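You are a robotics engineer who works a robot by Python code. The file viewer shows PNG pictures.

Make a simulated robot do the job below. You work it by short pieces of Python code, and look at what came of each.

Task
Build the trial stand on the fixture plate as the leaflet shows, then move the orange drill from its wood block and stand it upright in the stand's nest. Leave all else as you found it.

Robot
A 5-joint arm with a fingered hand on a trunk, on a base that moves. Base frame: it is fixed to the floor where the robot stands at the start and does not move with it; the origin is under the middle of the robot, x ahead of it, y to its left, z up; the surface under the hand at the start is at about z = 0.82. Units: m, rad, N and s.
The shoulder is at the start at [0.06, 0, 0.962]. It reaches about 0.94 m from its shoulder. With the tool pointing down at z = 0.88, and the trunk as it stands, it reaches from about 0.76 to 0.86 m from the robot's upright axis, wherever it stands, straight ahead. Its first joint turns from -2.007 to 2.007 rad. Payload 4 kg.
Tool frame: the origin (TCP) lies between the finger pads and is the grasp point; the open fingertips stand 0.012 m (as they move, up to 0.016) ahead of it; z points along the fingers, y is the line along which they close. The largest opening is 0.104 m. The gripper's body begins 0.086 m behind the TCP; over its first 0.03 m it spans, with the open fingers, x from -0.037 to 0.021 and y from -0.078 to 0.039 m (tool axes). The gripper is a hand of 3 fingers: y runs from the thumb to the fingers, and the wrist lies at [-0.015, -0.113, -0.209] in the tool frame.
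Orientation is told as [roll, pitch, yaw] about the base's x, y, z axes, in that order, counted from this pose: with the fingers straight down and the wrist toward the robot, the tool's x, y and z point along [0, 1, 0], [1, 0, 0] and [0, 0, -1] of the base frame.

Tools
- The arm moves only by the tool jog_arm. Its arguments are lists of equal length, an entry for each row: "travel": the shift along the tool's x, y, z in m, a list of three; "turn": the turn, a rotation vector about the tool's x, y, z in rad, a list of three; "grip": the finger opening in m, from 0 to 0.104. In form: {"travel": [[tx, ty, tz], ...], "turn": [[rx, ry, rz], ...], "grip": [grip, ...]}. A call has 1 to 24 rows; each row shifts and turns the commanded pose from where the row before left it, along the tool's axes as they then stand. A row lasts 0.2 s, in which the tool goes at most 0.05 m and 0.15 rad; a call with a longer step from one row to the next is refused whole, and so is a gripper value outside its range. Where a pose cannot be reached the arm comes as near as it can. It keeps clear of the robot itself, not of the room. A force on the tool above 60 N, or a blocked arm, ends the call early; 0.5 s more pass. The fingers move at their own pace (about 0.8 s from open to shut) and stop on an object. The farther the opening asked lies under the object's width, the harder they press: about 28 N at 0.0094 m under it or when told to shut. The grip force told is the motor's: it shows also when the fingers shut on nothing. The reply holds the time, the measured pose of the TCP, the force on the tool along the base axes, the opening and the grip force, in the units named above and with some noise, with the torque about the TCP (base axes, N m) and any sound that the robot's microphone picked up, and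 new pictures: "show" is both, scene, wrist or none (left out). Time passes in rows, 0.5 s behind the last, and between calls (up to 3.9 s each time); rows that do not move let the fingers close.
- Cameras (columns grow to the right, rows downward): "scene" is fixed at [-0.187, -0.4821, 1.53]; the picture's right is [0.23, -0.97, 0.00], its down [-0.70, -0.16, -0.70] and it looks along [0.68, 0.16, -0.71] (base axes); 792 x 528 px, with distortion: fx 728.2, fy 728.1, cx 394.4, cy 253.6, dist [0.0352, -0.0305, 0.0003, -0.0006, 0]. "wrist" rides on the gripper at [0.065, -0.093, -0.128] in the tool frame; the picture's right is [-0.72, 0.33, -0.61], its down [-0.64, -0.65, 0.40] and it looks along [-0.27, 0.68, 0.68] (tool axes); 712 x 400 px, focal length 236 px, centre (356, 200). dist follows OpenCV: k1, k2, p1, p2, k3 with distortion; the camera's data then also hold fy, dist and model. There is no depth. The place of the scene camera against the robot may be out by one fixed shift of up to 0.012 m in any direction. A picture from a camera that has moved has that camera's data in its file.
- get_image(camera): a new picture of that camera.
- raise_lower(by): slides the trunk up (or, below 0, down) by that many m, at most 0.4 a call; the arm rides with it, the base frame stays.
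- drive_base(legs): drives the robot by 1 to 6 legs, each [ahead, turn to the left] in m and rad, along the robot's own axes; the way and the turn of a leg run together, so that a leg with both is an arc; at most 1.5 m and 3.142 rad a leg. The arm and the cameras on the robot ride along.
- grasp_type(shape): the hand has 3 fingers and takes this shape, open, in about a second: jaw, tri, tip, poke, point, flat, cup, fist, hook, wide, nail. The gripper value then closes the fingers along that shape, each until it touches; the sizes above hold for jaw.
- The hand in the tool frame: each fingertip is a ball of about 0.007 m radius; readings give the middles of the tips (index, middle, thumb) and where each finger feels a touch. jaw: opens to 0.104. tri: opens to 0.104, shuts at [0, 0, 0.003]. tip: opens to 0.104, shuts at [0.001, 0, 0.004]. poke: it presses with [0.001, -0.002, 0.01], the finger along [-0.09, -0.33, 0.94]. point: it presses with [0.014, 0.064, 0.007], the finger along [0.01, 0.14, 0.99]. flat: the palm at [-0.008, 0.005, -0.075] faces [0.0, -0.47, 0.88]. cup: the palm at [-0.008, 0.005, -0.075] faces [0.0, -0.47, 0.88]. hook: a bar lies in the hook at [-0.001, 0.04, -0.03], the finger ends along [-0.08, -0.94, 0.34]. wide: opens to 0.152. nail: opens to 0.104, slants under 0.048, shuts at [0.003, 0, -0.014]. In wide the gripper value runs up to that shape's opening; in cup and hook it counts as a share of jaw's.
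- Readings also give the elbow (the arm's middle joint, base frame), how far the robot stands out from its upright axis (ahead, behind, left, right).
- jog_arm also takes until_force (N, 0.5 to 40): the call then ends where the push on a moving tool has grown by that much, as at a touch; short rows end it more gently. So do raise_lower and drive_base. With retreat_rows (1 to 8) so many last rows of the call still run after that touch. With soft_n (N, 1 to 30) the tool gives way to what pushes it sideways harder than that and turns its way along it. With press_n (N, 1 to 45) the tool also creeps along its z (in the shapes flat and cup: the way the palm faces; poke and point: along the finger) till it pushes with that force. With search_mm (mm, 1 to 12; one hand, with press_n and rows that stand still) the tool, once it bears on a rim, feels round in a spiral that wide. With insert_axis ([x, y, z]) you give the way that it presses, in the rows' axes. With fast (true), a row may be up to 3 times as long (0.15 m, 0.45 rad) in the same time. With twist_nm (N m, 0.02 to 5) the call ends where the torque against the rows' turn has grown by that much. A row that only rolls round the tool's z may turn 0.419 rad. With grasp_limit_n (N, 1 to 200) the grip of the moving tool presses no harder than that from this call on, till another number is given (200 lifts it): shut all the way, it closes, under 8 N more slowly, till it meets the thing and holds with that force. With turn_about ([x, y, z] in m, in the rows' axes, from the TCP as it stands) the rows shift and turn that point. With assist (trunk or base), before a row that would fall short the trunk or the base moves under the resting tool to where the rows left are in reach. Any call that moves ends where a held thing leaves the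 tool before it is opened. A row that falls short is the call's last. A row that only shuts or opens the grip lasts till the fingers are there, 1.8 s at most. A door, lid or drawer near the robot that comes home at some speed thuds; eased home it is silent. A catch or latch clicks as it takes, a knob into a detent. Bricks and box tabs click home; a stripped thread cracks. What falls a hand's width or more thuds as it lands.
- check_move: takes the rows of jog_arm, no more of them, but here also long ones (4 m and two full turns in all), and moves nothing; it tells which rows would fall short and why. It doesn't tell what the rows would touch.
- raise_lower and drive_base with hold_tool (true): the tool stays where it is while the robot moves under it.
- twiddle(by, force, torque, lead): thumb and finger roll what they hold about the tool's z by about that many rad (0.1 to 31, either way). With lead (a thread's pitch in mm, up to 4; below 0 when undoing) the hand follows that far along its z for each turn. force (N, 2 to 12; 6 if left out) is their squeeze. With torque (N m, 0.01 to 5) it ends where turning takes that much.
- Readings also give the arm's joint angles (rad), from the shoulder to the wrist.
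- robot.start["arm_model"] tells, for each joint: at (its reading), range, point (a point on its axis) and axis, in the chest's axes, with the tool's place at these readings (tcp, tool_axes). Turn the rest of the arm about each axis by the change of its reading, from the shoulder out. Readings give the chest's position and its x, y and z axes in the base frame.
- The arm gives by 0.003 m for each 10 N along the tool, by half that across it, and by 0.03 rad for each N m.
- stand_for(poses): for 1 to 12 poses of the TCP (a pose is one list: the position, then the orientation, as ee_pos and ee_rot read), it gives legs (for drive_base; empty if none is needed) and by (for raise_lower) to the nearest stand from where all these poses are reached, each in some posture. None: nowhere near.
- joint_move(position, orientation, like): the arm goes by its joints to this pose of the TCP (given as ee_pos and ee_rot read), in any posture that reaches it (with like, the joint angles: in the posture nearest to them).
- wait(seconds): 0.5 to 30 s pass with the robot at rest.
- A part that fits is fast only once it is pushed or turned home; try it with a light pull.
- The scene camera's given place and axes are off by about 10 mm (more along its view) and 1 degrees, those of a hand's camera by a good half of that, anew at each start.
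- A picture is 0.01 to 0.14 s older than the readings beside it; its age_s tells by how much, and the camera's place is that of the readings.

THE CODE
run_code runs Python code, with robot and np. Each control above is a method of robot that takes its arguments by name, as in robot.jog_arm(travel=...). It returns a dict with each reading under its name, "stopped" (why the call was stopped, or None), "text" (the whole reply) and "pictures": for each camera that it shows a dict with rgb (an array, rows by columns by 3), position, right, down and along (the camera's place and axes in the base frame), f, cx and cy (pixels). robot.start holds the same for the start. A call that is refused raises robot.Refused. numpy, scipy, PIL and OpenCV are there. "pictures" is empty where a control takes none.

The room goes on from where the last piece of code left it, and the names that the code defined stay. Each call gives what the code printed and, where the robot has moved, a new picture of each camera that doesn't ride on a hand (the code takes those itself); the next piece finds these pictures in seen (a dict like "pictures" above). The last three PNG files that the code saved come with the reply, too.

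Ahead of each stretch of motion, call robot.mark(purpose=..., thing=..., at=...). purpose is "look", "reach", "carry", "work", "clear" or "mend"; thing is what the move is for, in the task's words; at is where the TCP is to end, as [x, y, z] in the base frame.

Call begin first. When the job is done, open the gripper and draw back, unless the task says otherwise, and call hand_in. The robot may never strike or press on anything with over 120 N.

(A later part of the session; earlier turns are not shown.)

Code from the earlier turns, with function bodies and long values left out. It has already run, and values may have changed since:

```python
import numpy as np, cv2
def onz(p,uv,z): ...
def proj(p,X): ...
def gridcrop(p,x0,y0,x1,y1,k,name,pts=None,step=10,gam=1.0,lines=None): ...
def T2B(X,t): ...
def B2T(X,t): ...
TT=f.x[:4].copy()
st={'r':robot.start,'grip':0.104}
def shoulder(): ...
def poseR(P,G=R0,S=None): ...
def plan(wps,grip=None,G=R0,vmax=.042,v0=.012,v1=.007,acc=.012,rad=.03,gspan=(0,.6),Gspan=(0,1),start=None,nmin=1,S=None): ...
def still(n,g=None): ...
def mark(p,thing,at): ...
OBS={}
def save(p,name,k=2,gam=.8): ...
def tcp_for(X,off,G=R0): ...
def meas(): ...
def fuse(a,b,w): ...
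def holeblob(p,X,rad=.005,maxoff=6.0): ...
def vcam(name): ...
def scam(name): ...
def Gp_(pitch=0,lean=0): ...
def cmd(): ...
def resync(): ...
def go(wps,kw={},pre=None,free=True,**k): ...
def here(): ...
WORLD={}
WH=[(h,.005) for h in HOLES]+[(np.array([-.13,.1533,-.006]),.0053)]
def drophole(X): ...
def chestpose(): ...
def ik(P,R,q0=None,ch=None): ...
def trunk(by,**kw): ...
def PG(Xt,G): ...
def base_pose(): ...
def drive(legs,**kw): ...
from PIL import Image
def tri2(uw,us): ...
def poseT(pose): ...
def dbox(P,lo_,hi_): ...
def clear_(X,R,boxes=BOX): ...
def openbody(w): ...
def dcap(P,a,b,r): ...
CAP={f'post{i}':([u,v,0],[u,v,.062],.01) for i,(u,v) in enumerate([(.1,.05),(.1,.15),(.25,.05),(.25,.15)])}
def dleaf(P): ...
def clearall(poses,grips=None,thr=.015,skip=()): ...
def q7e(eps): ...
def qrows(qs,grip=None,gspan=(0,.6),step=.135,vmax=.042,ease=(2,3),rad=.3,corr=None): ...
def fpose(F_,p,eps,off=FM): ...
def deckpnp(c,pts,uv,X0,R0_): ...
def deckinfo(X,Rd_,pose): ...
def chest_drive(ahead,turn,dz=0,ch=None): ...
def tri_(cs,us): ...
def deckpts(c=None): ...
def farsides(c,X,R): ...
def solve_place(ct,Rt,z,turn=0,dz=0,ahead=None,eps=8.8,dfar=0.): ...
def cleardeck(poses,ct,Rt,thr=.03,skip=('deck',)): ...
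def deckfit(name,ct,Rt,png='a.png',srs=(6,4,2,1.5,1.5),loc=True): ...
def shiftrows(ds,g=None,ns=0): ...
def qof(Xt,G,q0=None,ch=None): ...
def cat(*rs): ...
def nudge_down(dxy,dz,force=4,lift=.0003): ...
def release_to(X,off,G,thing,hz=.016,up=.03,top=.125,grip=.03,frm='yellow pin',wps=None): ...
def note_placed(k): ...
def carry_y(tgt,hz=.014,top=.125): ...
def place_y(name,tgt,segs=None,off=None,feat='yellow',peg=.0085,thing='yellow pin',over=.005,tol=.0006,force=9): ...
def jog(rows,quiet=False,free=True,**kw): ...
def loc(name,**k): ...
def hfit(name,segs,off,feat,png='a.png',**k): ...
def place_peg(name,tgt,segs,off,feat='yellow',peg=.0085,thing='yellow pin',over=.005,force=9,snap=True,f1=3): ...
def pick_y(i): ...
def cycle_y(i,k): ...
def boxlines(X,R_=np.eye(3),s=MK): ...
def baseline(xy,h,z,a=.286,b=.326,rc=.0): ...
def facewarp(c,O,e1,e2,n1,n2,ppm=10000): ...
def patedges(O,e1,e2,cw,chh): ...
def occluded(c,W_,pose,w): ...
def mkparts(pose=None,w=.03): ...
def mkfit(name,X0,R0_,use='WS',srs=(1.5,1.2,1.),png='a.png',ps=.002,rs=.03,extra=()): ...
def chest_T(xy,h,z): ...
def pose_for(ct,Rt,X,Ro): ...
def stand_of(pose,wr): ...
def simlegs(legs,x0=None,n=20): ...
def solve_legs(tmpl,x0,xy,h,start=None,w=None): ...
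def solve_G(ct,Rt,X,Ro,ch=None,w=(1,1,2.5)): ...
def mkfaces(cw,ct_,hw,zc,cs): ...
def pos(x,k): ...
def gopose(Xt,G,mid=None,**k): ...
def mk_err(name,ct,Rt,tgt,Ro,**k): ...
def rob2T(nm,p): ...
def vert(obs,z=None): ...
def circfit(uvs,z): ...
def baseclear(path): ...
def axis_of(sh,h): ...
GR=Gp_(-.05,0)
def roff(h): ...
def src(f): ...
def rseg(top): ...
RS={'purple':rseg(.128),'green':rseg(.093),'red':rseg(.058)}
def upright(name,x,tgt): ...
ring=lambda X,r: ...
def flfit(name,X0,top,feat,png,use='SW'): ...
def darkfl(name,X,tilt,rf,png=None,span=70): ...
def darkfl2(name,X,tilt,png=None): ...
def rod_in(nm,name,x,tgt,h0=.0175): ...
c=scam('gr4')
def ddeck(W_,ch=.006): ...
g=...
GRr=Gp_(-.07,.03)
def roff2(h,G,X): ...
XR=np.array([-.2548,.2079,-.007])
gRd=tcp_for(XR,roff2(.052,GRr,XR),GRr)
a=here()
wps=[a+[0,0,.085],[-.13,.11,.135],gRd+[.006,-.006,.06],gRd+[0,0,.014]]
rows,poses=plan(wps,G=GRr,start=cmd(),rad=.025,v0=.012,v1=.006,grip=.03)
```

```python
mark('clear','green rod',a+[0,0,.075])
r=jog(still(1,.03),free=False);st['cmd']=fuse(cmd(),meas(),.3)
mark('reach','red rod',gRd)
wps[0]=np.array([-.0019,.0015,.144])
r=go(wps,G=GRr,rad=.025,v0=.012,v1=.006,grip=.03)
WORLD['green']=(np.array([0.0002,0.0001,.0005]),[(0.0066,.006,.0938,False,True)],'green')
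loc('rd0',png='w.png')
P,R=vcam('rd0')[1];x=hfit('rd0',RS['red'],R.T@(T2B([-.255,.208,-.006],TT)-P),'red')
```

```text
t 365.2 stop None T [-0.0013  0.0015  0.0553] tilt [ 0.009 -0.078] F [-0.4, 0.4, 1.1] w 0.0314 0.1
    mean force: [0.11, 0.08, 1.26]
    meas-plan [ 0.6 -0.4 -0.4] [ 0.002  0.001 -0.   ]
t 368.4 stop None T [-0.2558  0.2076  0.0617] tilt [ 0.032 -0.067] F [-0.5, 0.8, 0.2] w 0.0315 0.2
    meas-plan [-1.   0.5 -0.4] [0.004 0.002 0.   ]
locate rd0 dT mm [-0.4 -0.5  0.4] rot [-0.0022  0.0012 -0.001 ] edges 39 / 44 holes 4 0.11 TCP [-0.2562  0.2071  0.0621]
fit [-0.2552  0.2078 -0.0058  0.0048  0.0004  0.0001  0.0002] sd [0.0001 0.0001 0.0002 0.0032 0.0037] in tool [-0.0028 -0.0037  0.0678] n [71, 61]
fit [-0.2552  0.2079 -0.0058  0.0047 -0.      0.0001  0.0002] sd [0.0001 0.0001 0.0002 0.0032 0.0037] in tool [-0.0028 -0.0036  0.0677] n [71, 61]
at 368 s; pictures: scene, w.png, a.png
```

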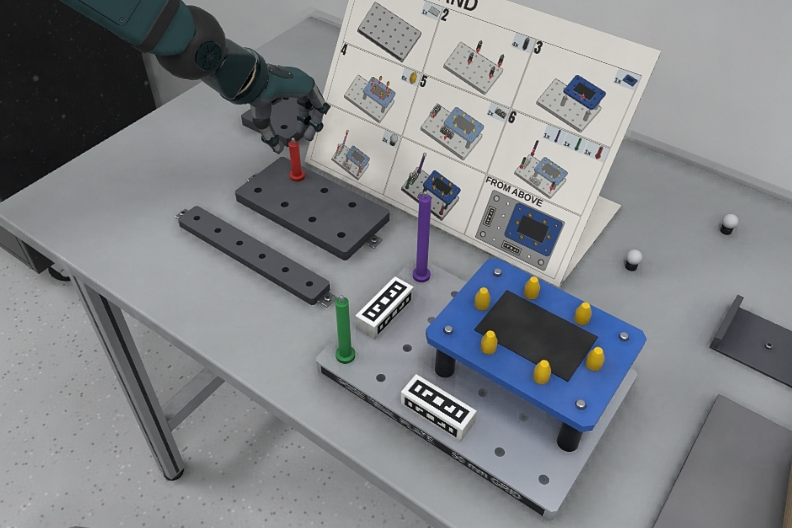

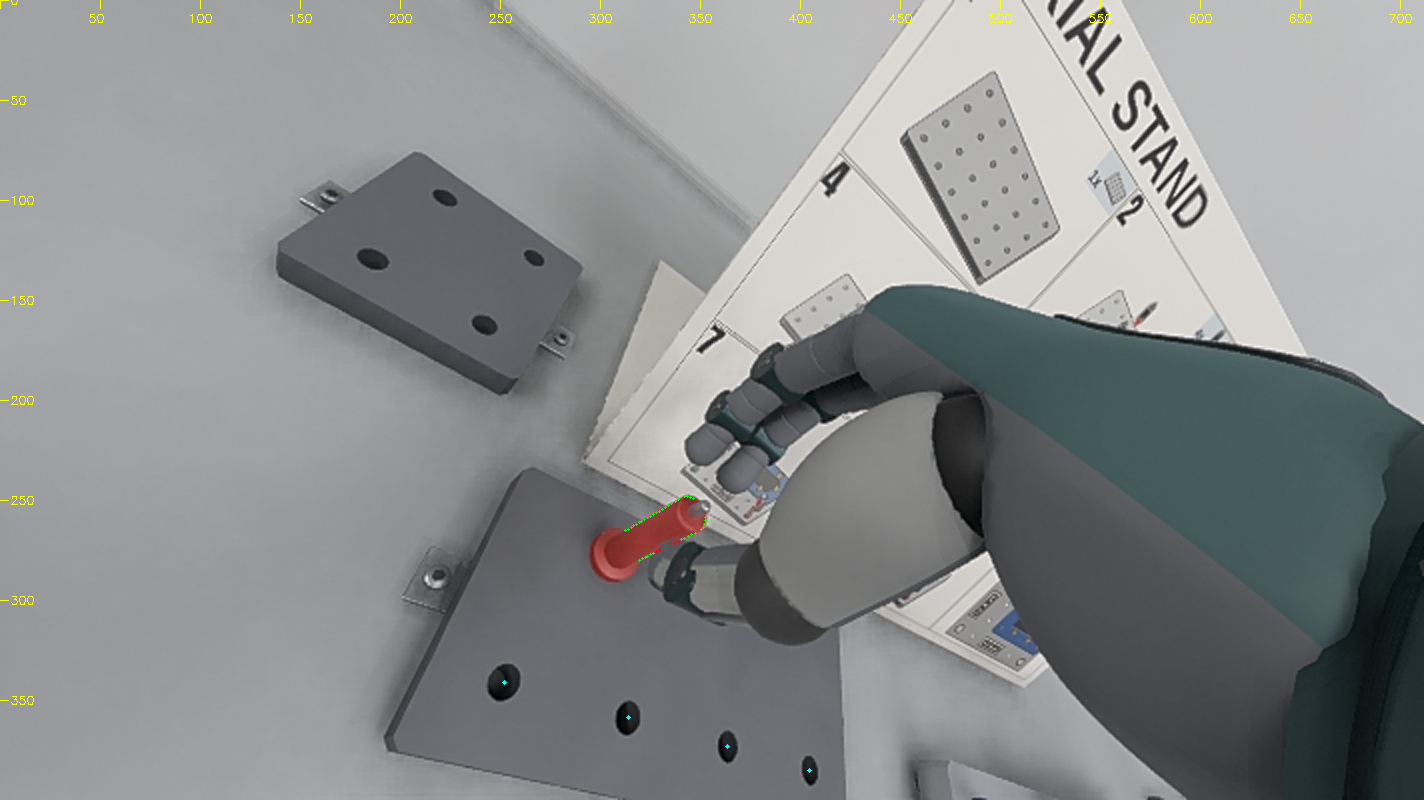

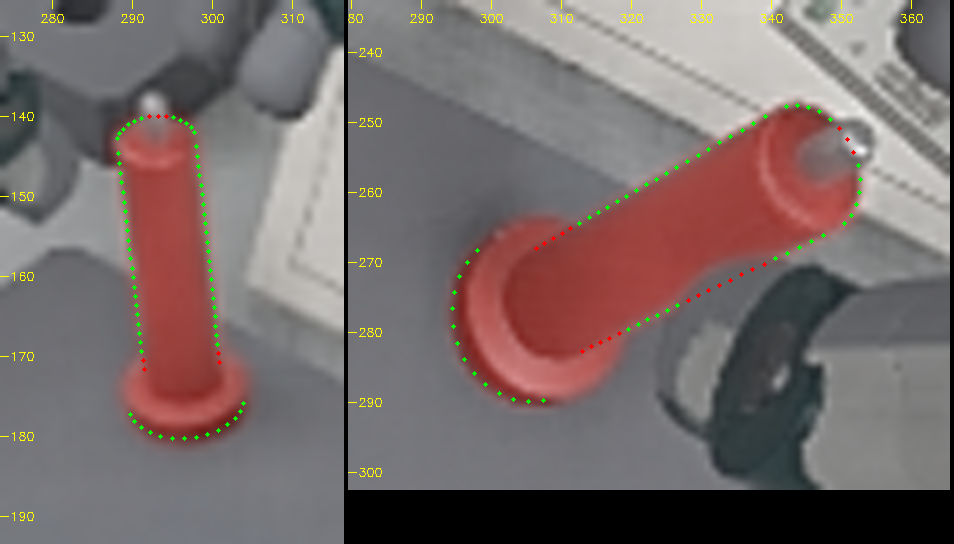

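```python
gRd=tcp_for([x[0],x[1],-.007],roff2(.0515,GRr,XR),GRr);print(gRd)
r=go([gRd],G=GRr,v0=.01,v1=.005)
r=jog(cat(still(1,.016),still(1,0.0)),free=False,grasp_limit_n=10)
WORLD.pop('red');CAP.pop('red')
loc('rd1',apply=False)
x=hfit('rd1',RS['red'],roff2(.0515,GRr,XR),'red')
tgt=np.array([.25,0,0.]);Gu,offR,pp=upright('rd1',x,tgt);print(pp,offR)
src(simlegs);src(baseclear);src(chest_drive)
```

```text
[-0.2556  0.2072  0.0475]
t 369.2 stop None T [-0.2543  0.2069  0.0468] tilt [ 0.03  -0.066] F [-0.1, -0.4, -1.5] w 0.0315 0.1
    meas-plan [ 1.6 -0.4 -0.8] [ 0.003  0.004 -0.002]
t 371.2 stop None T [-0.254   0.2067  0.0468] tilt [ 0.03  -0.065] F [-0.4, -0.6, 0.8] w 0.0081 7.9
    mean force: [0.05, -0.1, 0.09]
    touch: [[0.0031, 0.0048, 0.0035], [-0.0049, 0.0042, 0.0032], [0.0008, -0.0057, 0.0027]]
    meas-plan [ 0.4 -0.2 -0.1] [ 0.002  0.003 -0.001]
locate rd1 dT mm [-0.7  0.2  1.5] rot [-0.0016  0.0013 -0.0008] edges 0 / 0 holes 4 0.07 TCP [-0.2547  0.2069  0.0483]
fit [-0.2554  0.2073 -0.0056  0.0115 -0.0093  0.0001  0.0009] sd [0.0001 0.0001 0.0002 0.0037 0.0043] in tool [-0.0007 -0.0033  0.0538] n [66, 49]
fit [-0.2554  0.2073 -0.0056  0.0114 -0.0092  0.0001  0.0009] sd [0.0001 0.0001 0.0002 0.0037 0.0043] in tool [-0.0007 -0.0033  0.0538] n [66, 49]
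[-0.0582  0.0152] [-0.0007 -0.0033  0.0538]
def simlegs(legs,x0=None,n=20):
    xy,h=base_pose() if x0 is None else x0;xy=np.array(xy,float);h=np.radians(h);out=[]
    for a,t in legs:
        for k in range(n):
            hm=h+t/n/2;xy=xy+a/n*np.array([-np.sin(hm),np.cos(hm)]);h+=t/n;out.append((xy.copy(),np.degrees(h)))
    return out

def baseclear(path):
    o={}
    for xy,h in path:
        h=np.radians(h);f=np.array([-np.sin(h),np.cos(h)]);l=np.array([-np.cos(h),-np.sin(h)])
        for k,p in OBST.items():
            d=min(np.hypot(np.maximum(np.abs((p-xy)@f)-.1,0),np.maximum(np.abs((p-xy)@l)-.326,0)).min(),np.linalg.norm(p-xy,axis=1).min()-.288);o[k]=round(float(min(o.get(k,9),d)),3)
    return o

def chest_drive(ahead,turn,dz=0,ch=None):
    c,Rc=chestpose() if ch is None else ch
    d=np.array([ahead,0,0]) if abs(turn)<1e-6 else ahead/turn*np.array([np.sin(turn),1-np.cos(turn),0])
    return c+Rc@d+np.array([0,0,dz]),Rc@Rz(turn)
at 371 s; pictures: scene, a.png
```

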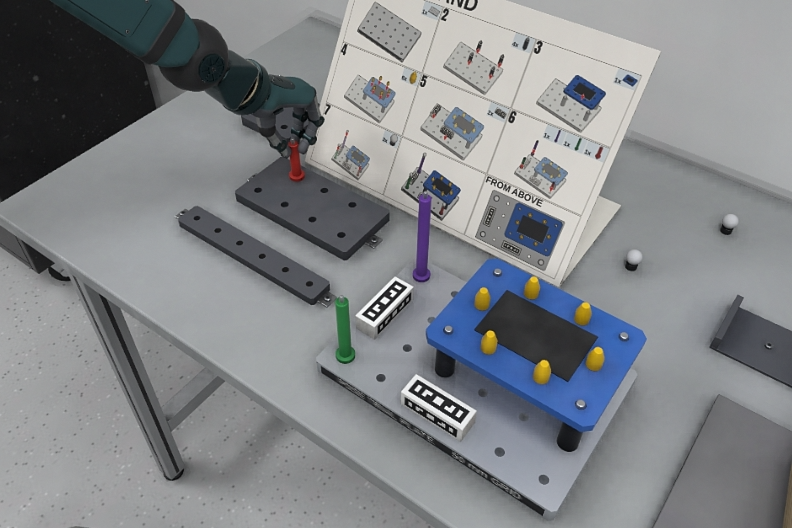

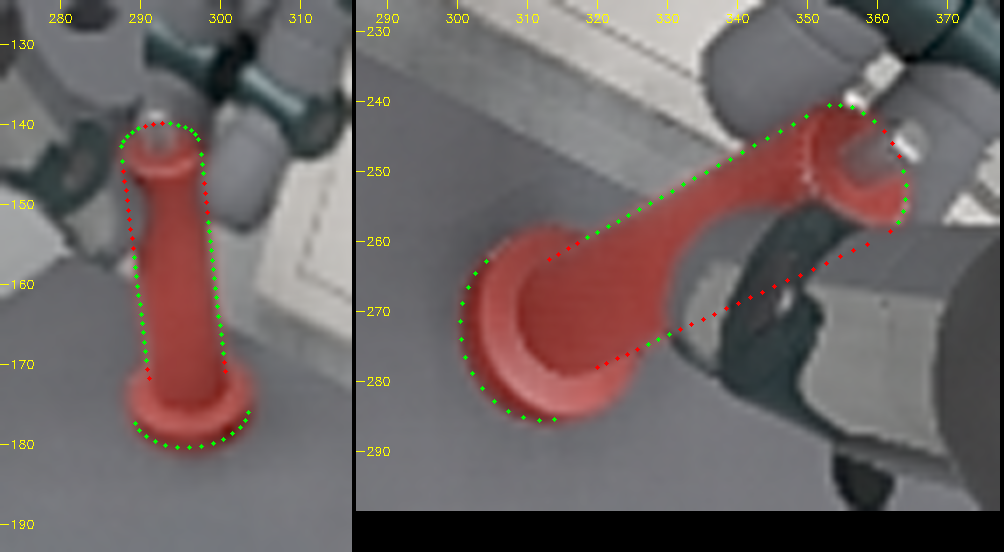

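```python
mark('carry','red rod',tcp_for(tgt,offR,Gu))
a=here()
r=go([a+[0,0,.06],[-.245,.12,.16]],G=GRr,rad=.025,v0=.006,v1=.012,acc=.009)
print(baseclear(simlegs([[0,-.19]])))
r=drive([[0,-.19]])
WH.append((np.array([-.255,.208,-.0068]),.0053))
loc('rd2',png='w.png',ps=.003,rs=.005,sr0=6)
x=hfit('rd2',RS['red'],offR,'red')
Gu,offR,pp=upright('rd2',x,tgt);print(pp,offR)
hov=tcp_for(tgt+[0,-.001,.023],offR,Gu)
wps=[[-.01,-.015,.19],[.2,-.025,.14],hov+[-.002,-.008,.025],hov]
rows,poses=plan(wps,G=Gu,start=cmd(),rad=.04,v0=.012,v1=.005)
print(len(poses),clearall(poses,[.01]*len(poses),.025),qof(hov,Gu))
for p,R_ in poses: print(B2T(p+R_@offR,TT))
```

```text
t 373.7 stop None T [-0.2447  0.12    0.1608] tilt [ 0.03  -0.068] F [0.3, 0.5, -0.4] w 0.0072 10.1
    touch: [[0.0054, 0.0058, 0.0028], [-0.0062, 0.0055, 0.0041], [0.0, -0.0059, 0.0026]]
    meas-plan [ 0.4 -0.   1.1] [ 0.001  0.003 -0.   ]
{'leg': 0.176, 'cab': 0.739, 'bin': 0.616, 'leg2': 0.782}
t 374.9 stop None T [-0.1384  0.101   0.1599] tilt [ 0.029 -0.068] F [-0.4, -0.5, -0.6] w 0.0068 10.0
    touch: [[0.0052, 0.0052, 0.003], [-0.0068, 0.0052, 0.0038], [-0.0009, -0.0058, 0.0021]]
base (array([-0.2904, -0.4475]), np.float64(45.55251163113462)) shoulder [-0.3332 -0.4055  0.2708]
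locate rd2 dT mm [-0.3 -0.8  1.3] rot [ 0.0004 -0.0009 -0.0014] edges 165 / 199 holes 15 0.14 TCP [-0.1387  0.1002  0.1612]
fit [-0.1395  0.1021  0.1065  0.0297 -0.0307  0.0001  0.0014] sd [0.0001 0.0001 0.0002 0.0041 0.0041] in tool [-0.0001 -0.0023  0.0547] n [64, 51]
fit [-0.1395  0.1021  0.1064  0.0297 -0.0308  0.0001  0.0015] sd [0.0001 0.0001 0.0002 0.004  0.0039] in tool [-0.0001 -0.0023  0.0547] n [64, 51]
[-0.053 -0.01 ] [-0.0001 -0.0023  0.0547]
15 {'i-deck': (9.7, 14), 'm-deck': (19.9, 14), 'i-post2': (22.4, 14)} [ 1.7791  0.8523  0.      1.37    0.      0.2205 -0.0157]
[-0.1308  0.0944  0.1084]
[-0.1136  0.0791  0.1122]
[-0.0878  0.0561  0.1179]
[-0.0573  0.0289  0.1247]
[-0.026   0.0024  0.1308]
[ 0.0118 -0.0135  0.1294]
[ 0.052  -0.0169  0.1206]
[ 0.0922 -0.0191  0.111 ]
[ 0.1323 -0.0212  0.1015]
[ 0.1724 -0.0231  0.0917]
[ 0.2081 -0.0208  0.0773]
[ 0.2321 -0.014   0.0597]
[ 0.2448 -0.0074  0.0422]
[ 0.2491 -0.003   0.0291]
[ 0.25  -0.001  0.023]
at 375 s; pictures: scene, w.png, a.png
```

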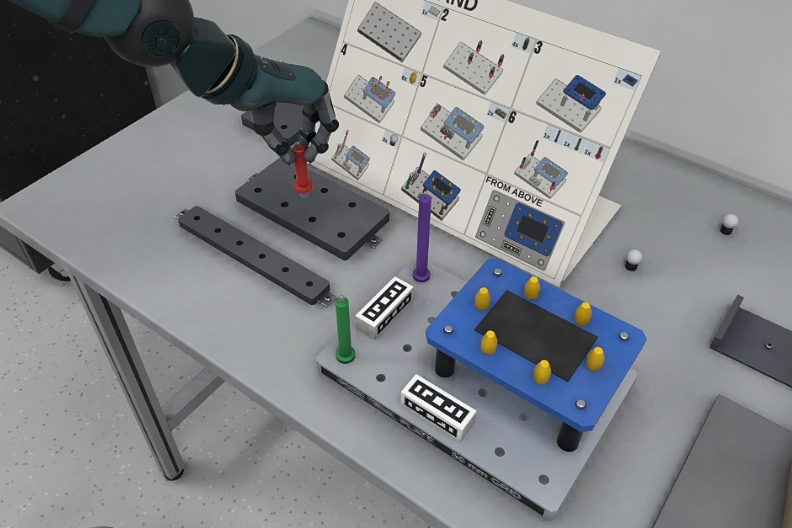

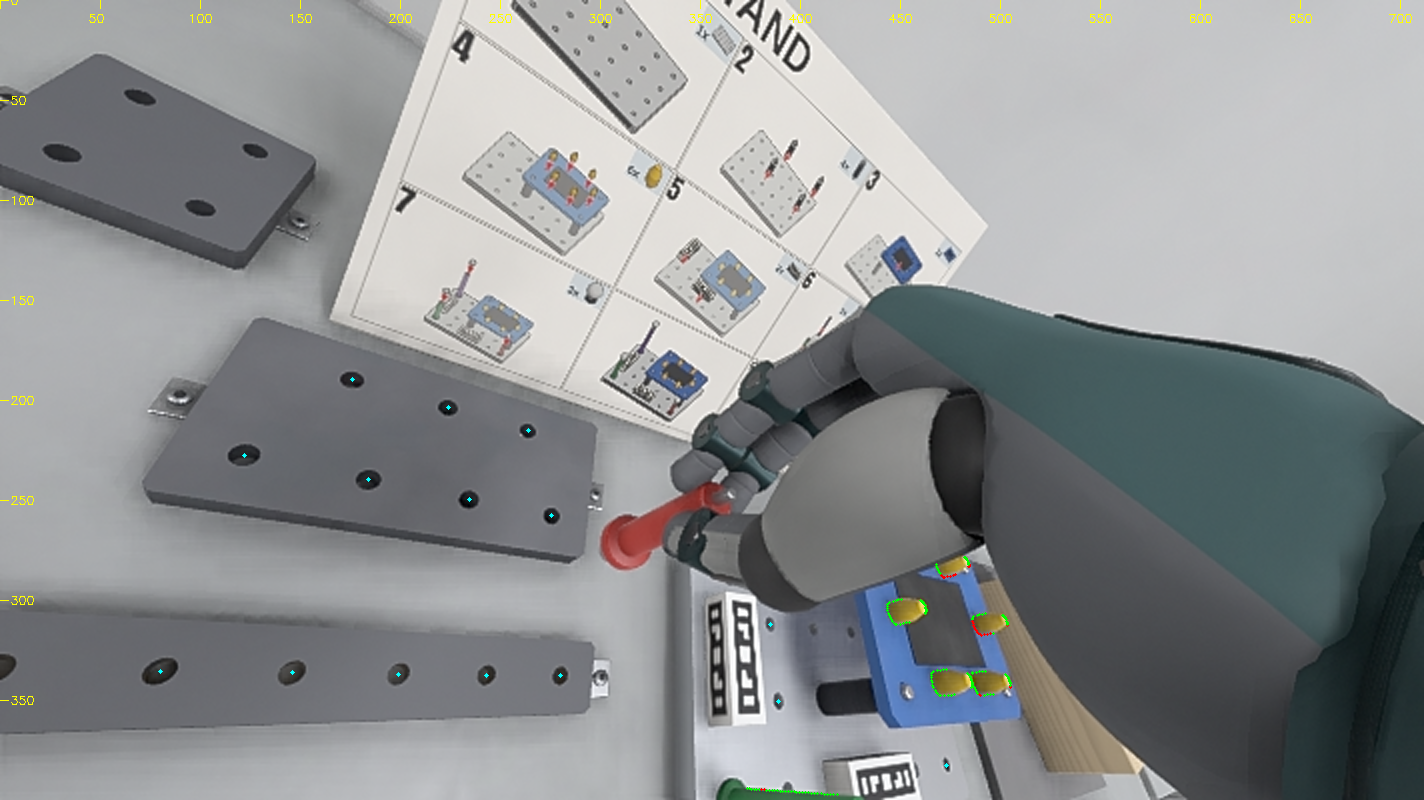

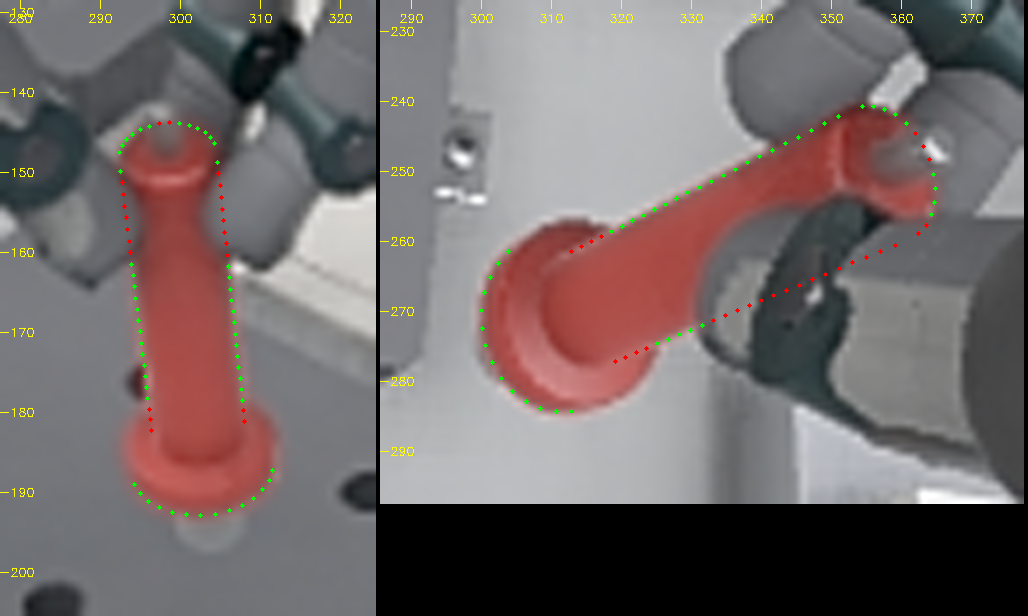

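```python
wps=[[-.01,-.02,.197],[.2,-.025,.14],hov+[-.002,-.008,.025],hov]
r=go(wps,G=Gu,rad=.04,v0=.012,v1=.005)
loc('rd3',png='w.png');x=hfit('rd3',RS['red'],offR,'red')
```

```text
t 378.3 stop None T [0.2491 0.0004 0.0769] tilt [-0.012 -0.052] F [-0.1, -0.2, 0.3] w 0.0088 9.8
    touch: [[0.004, 0.0051, 0.0029], [-0.0062, 0.0044, 0.003], [-0.001, -0.0063, 0.0026]]
    meas-plan [-0.1  1.4 -1. ] [0.001 0.003 0.004]
locate rd3 dT mm [-0.5 -1.8  1. ] rot [-0.0021 -0.001  -0.0034] edges 159 / 166 holes 1 0.3 TCP [ 0.2486 -0.0014  0.0779]
fit [ 0.2496 -0.0032  0.0233  0.0072  0.0247  0.      0.0018] sd [0.0001 0.0001 0.0003 0.0038 0.0033] in tool [-0.0014 -0.003   0.0545] n [49, 51]
fit [ 0.2496 -0.0032  0.0234  0.0073  0.025   0.      0.0018] sd [0.0001 0.0001 0.0003 0.0039 0.0033] in tool [-0.0014 -0.003   0.0545] n [50, 51]
at 378 s; pictures: scene, w.png, a.png
```

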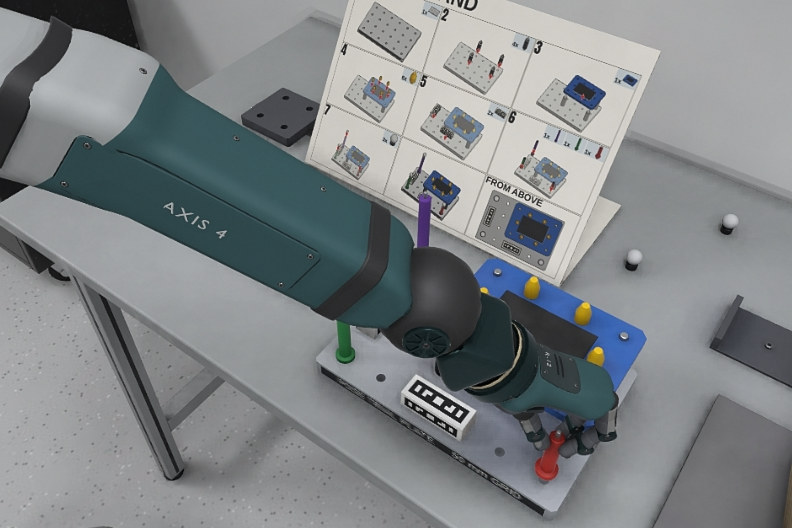

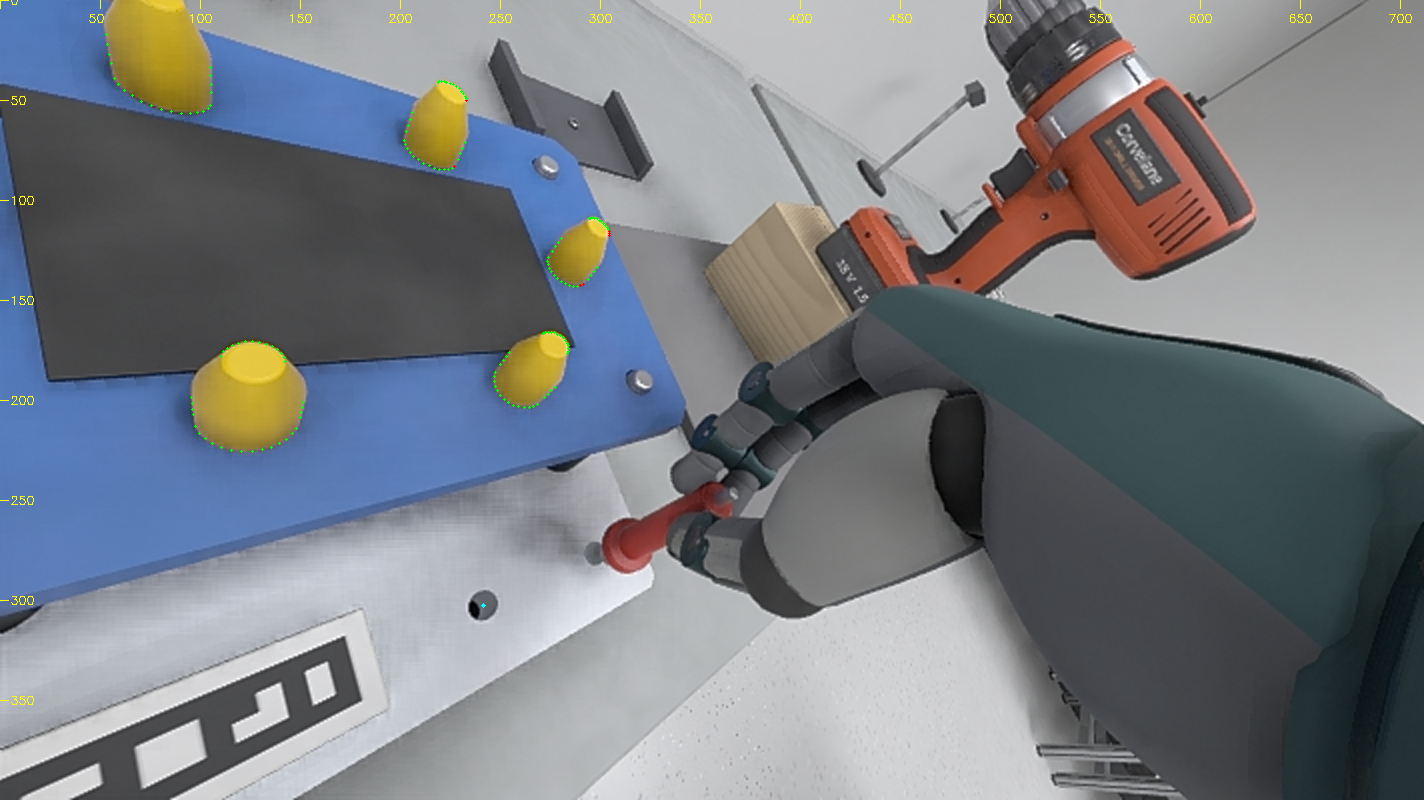

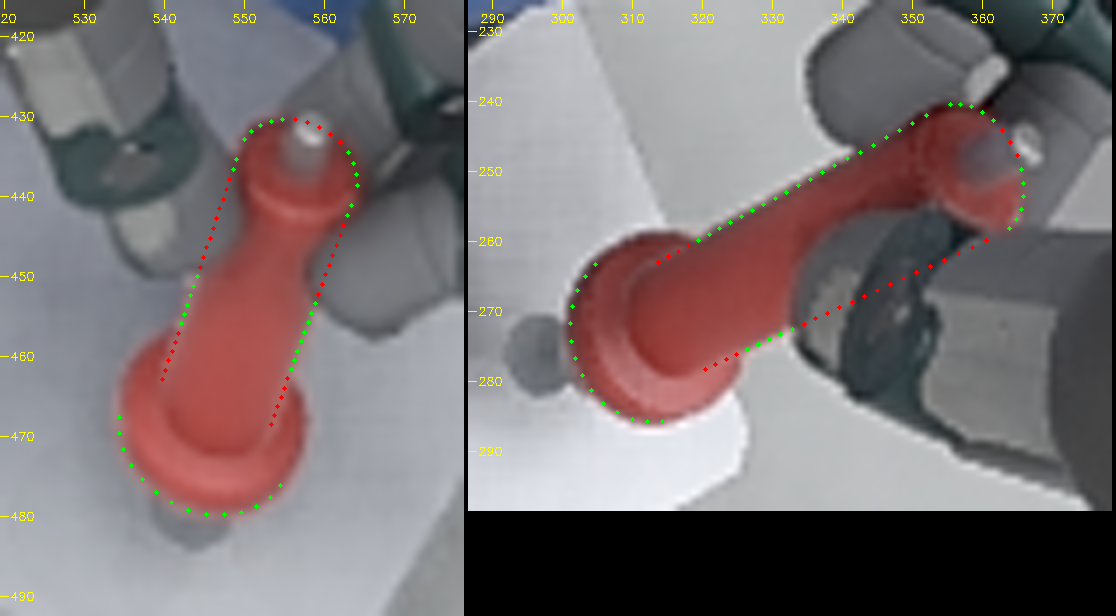

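```python
Gu,offR,pp=upright('rd3',x,tgt);print(pp,offR)
hov=tcp_for(tgt+[0,0,.018],offR,Gu)
r=go([hov],G=Gu,v0=.004,v1=.004,nmin=2)
loc('rd4');x=hfit('rd4',RS['red'],offR,'red');print('tip',x[:3]-np.array([x[3],x[4],1])*.014)
w=vcam('rd4')[0];print(holeblob(w,np.array([.2,0,0]),.005,3),proj(w,np.array([[.2,0,0],[.25,0,0]])))
```

```text
[-0.074   0.0049] [-0.0014 -0.003   0.0545]
t 379.0 stop None T [0.2494 0.0016 0.072 ] tilt [ 0.006 -0.078] F [-0.3, -0.1, -0.6] w 0.0087 10.2
    touch: [[0.004, 0.0048, 0.0039], [-0.0063, 0.0047, 0.0035], [-0.0014, -0.0057, 0.0021]]
    meas-plan [ 1.   1.4 -0.6] [-0.004 -0.002 -0.001]
locate rd4 dT mm [-1.1 -1.1  0.4] rot [-0.0009 -0.0004 -0.0025] edges 164 / 166 holes 1 0.3 TCP [0.2482 0.0005 0.0724]
fit [ 0.2498  0.0002  0.018  -0.     -0.0016  0.0001  0.0016] sd [0.0001 0.0001 0.0003 0.0043 0.0032] in tool [-0.0015 -0.0031  0.0544] n [50, 51]
fit [ 0.2498  0.0002  0.018   0.0002 -0.0015  0.0001  0.0015] sd [0.0001 0.0001 0.0003 0.0042 0.0032] in tool [-0.0015 -0.0031  0.0544] n [50, 51]
tip [0.2498 0.0002 0.004 ]
(array([245.8473, 307.7532]), np.float64(0.005166875659300271)) [[246.0472 307.3596]
 [301.6424 278.7621]]
at 379 s; pictures: scene, a.png
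```

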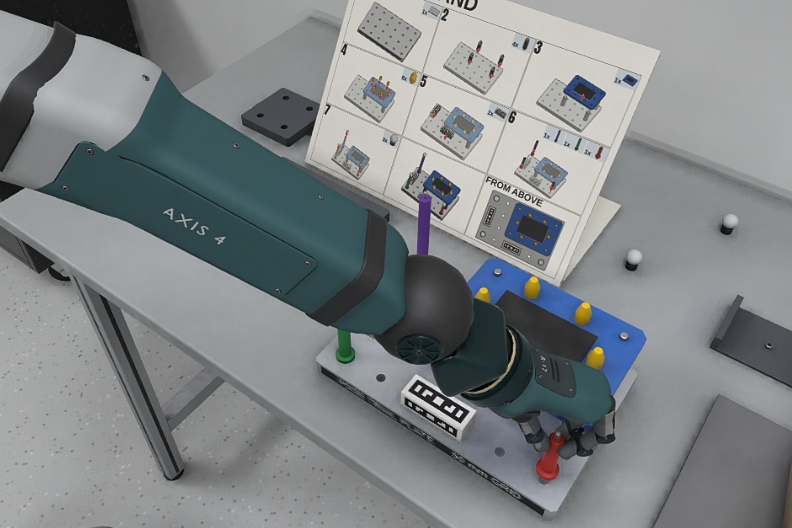

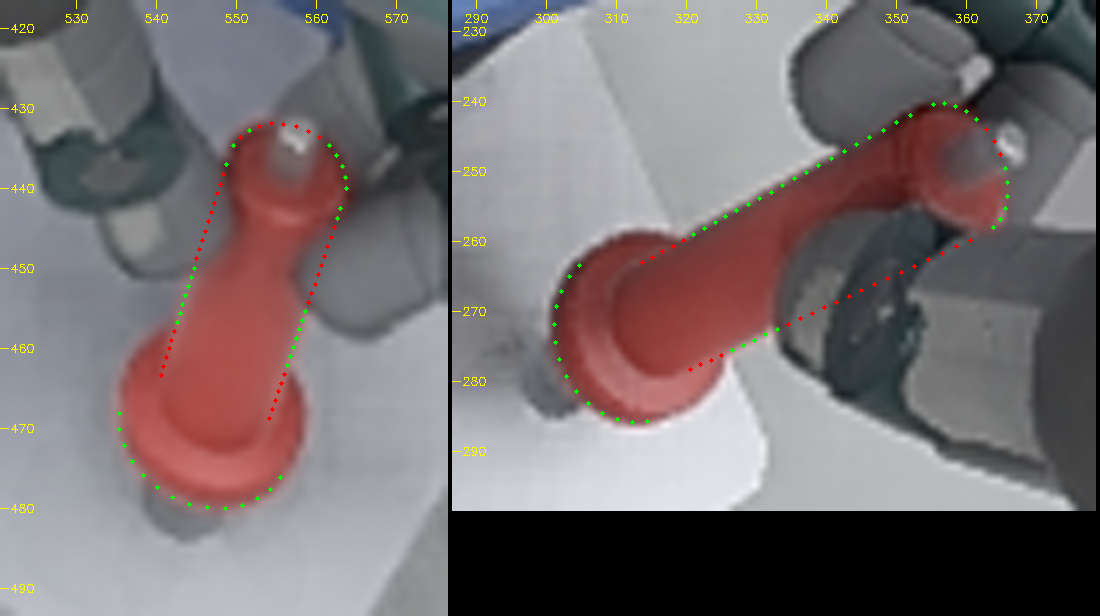

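```python
mark('work','red rod',here()+[0,0,-.018])
r=jog(shiftrows([[0,0,z] for z in np.linspace(0,-.0225,9)[1:]]),free=False,until_force=4)
print([l for l in r['text'].split('\n') if 'heard' in l])
loc('rd5',apply=False);x=hfit('rd5',RS['red'],offR,'red')
darkfl2('rd5',x[:3]-[0,0,.001],x[3:5],'b.png')
```

```text
t 380.4 stop stopped in row 4: the force on the tool changed by as much as was asked; the commanded pose now lies on the row's line, as far along as the tool got T [0.2498 0.0024 0.0672] tilt [ 0.007 -0.077] F [0.5, 0.2, 2.0] w 0.0076 9.7
    touch: [[0.0054, 0.0047, 0.0028], [-0.0061, 0.0046, 0.0039], [-0.0011, -0.0064, 0.0023]]
    stopped in row 4: the force on the tool changed by as much as was asked; the commanded pose now lies on the row's line, as far along as the tool got
    meas-plan [ 1.6  1.9 17.3] [-0.001 -0.001  0.001]
[]
locate rd5 dT mm [-1.1 -1.6  0.7] rot [-0.0018 -0.0001 -0.0027] edges 158 / 166 holes 1 0.38 TCP [0.2487 0.0009 0.0679]
fit [ 0.2511  0.0012  0.0138 -0.0184 -0.0117  0.      0.0013] sd [0.0001 0.0001 0.0004 0.0035 0.0034] in tool [-0.0014 -0.0021  0.0541] n [49, 49]
fit [ 0.2512  0.0012  0.0139 -0.0186 -0.0114  0.      0.0012] sd [0.0001 0.0001 0.0004 0.0035 0.0033] in tool [-0.0014 -0.0021  0.054 ] n [49, 49]
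rd5 [ 13.99  10.83   4.96 251.16   1.54] [0.26 0.09 0.71 0.07 0.07]
at 380 s; pictures: scene, a.png, b.png
```

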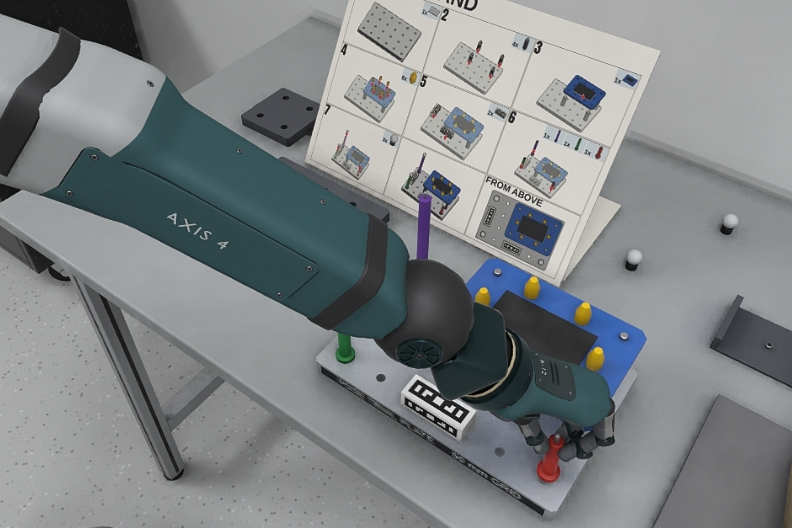

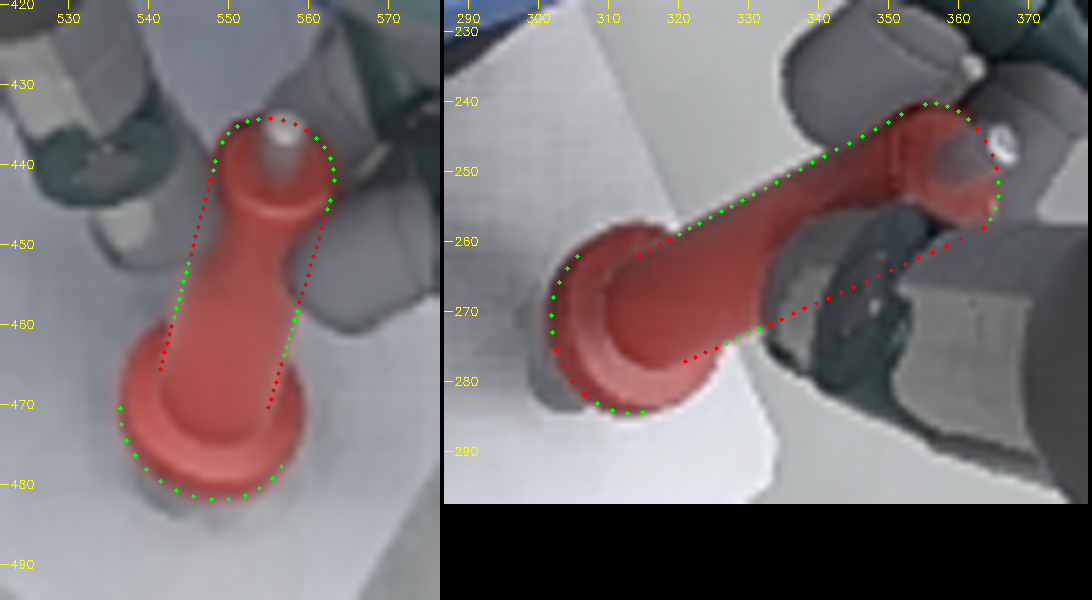

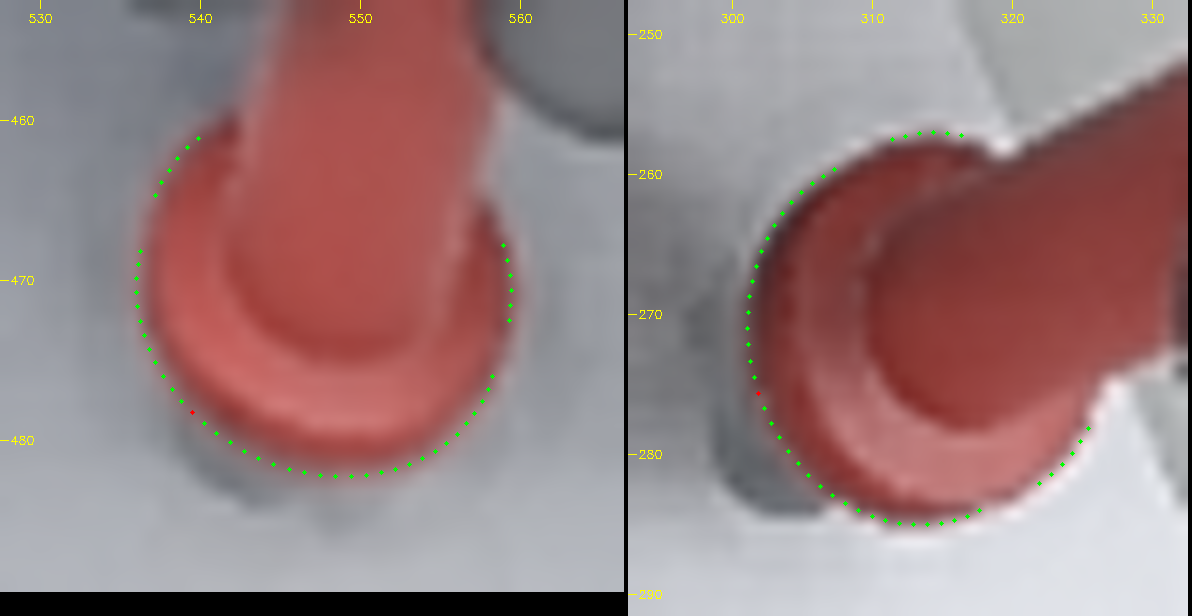

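```python
r=jog(shiftrows([[0,0,.002],[-.0011,-.0011,.0022]]),free=False)
loc('rd6');x=hfit('rd6',RS['red'],offR,'red')
print('tip',x[:3]-np.array([x[3],x[4],1])*.014)
```

```text
t 381.1 stop None T [0.2489 0.0002 0.0687] tilt [ 0.007 -0.078] F [-0.1, 0.2, 0.2] w 0.0084 10.3
    touch: [[0.0053, 0.0054, 0.0032], [-0.0062, 0.0049, 0.0036], [0.0002, -0.0061, 0.0024]]
    meas-plan [ 0.1 -1.1  0.2] [-0. -0.  0.]
locate rd6 dT mm [-0.8 -0.8  0.7] rot [-0.001   0.0004 -0.0032] edges 160 / 166 holes 1 0.32 TCP [ 0.2481 -0.0006  0.0694]
fit [ 0.25   -0.0005  0.0151 -0.0095  0.0014 -0.      0.0015] sd [0.0002 0.0001 0.0003 0.0039 0.0036] in tool [-0.0013 -0.0026  0.0542] n [51, 49]
fit [ 0.25   -0.0005  0.0151 -0.0097  0.0015 -0.      0.0014] sd [0.0002 0.0001 0.0003 0.0038 0.0034] in tool [-0.0013 -0.0026  0.0542] n [50, 49]
tip [ 0.2501 -0.0005  0.0011]
at 381 s; pictures: scene, a.png
```

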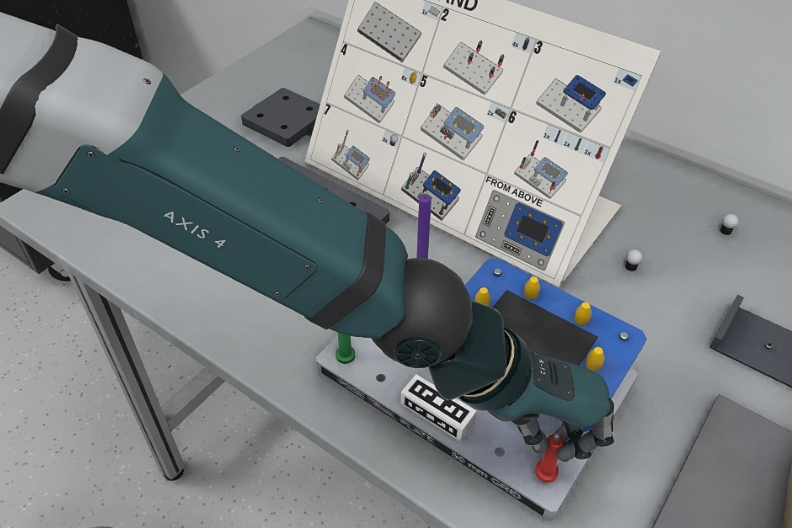

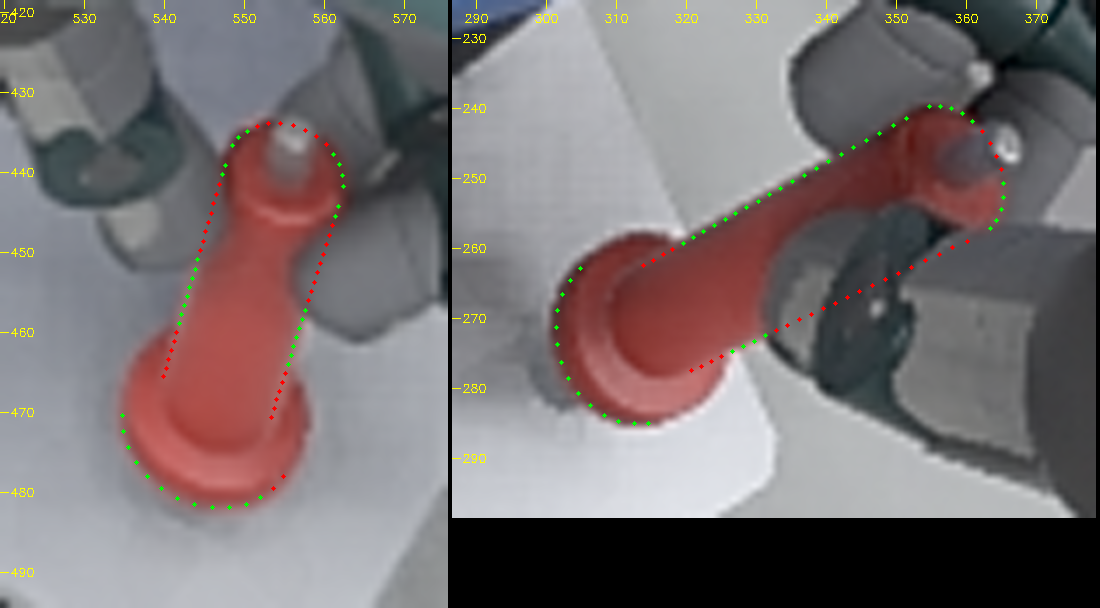

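```python
r=jog(shiftrows([[-.0001,0.0001,z] for z in (-.002,-.004,-.007,-.010,-.013,-.0155,-.018,-.020)]),free=False,until_force=4)
print([l for l in r['text'].split('\n') if 'heard' in l])
loc('rd7',apply=False);x=hfit('rd7',RS['red'],offR,'red')
darkfl2('rd7',x[:3]-[0,0,.001],x[3:5],'b.png');save(OBS['rd7']['W'],'w.png')
```

```text
t 383.4 stop stopped in row 8: the force on the tool changed by as much as was asked; the commanded pose now lies on the row's line, as far along as the tool got T [0.2489 0.0009 0.0527] tilt [ 0.007 -0.077] F [-0.7, 0.4, 1.9] w 0.0091 9.6
    touch: [[0.0051, 0.0052, 0.0027], [-0.0061, 0.0052, 0.0036], [0.0001, -0.006, 0.0021]]
    stopped in row 8: the force on the tool changed by as much as was asked; the commanded pose now lies on the row's line, as far along as the tool got
    meas-plan [0.9 1.5 3.3] [ 0.    -0.     0.001]
[]
locate rd7 dT mm [-0.6 -1.2  1.2] rot [-0.0014  0.0003 -0.0033] edges 153 / 158 holes 1 0.43 TCP [ 0.2483 -0.0003  0.0539]
fit [ 0.2497 -0.0003  0.0003 -0.0037  0.0037 -0.0001  0.0011] sd [0.0002 0.0001 0.0003 0.0044 0.0038] in tool [-0.0011 -0.003   0.0535] n [52, 50]
fit [ 0.2497 -0.0003  0.0003 -0.0037  0.0041 -0.0001  0.0011] sd [0.0002 0.0001 0.0003 0.0043 0.0038] in tool [-0.0011 -0.003   0.0535] n [52, 50]
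rd7 [  0.05  10.87   5.02 249.87   0.09] [0.25 0.09 0.6  0.07 0.06]
at 383 s; pictures: scene, a.png, b.png, w.png
```

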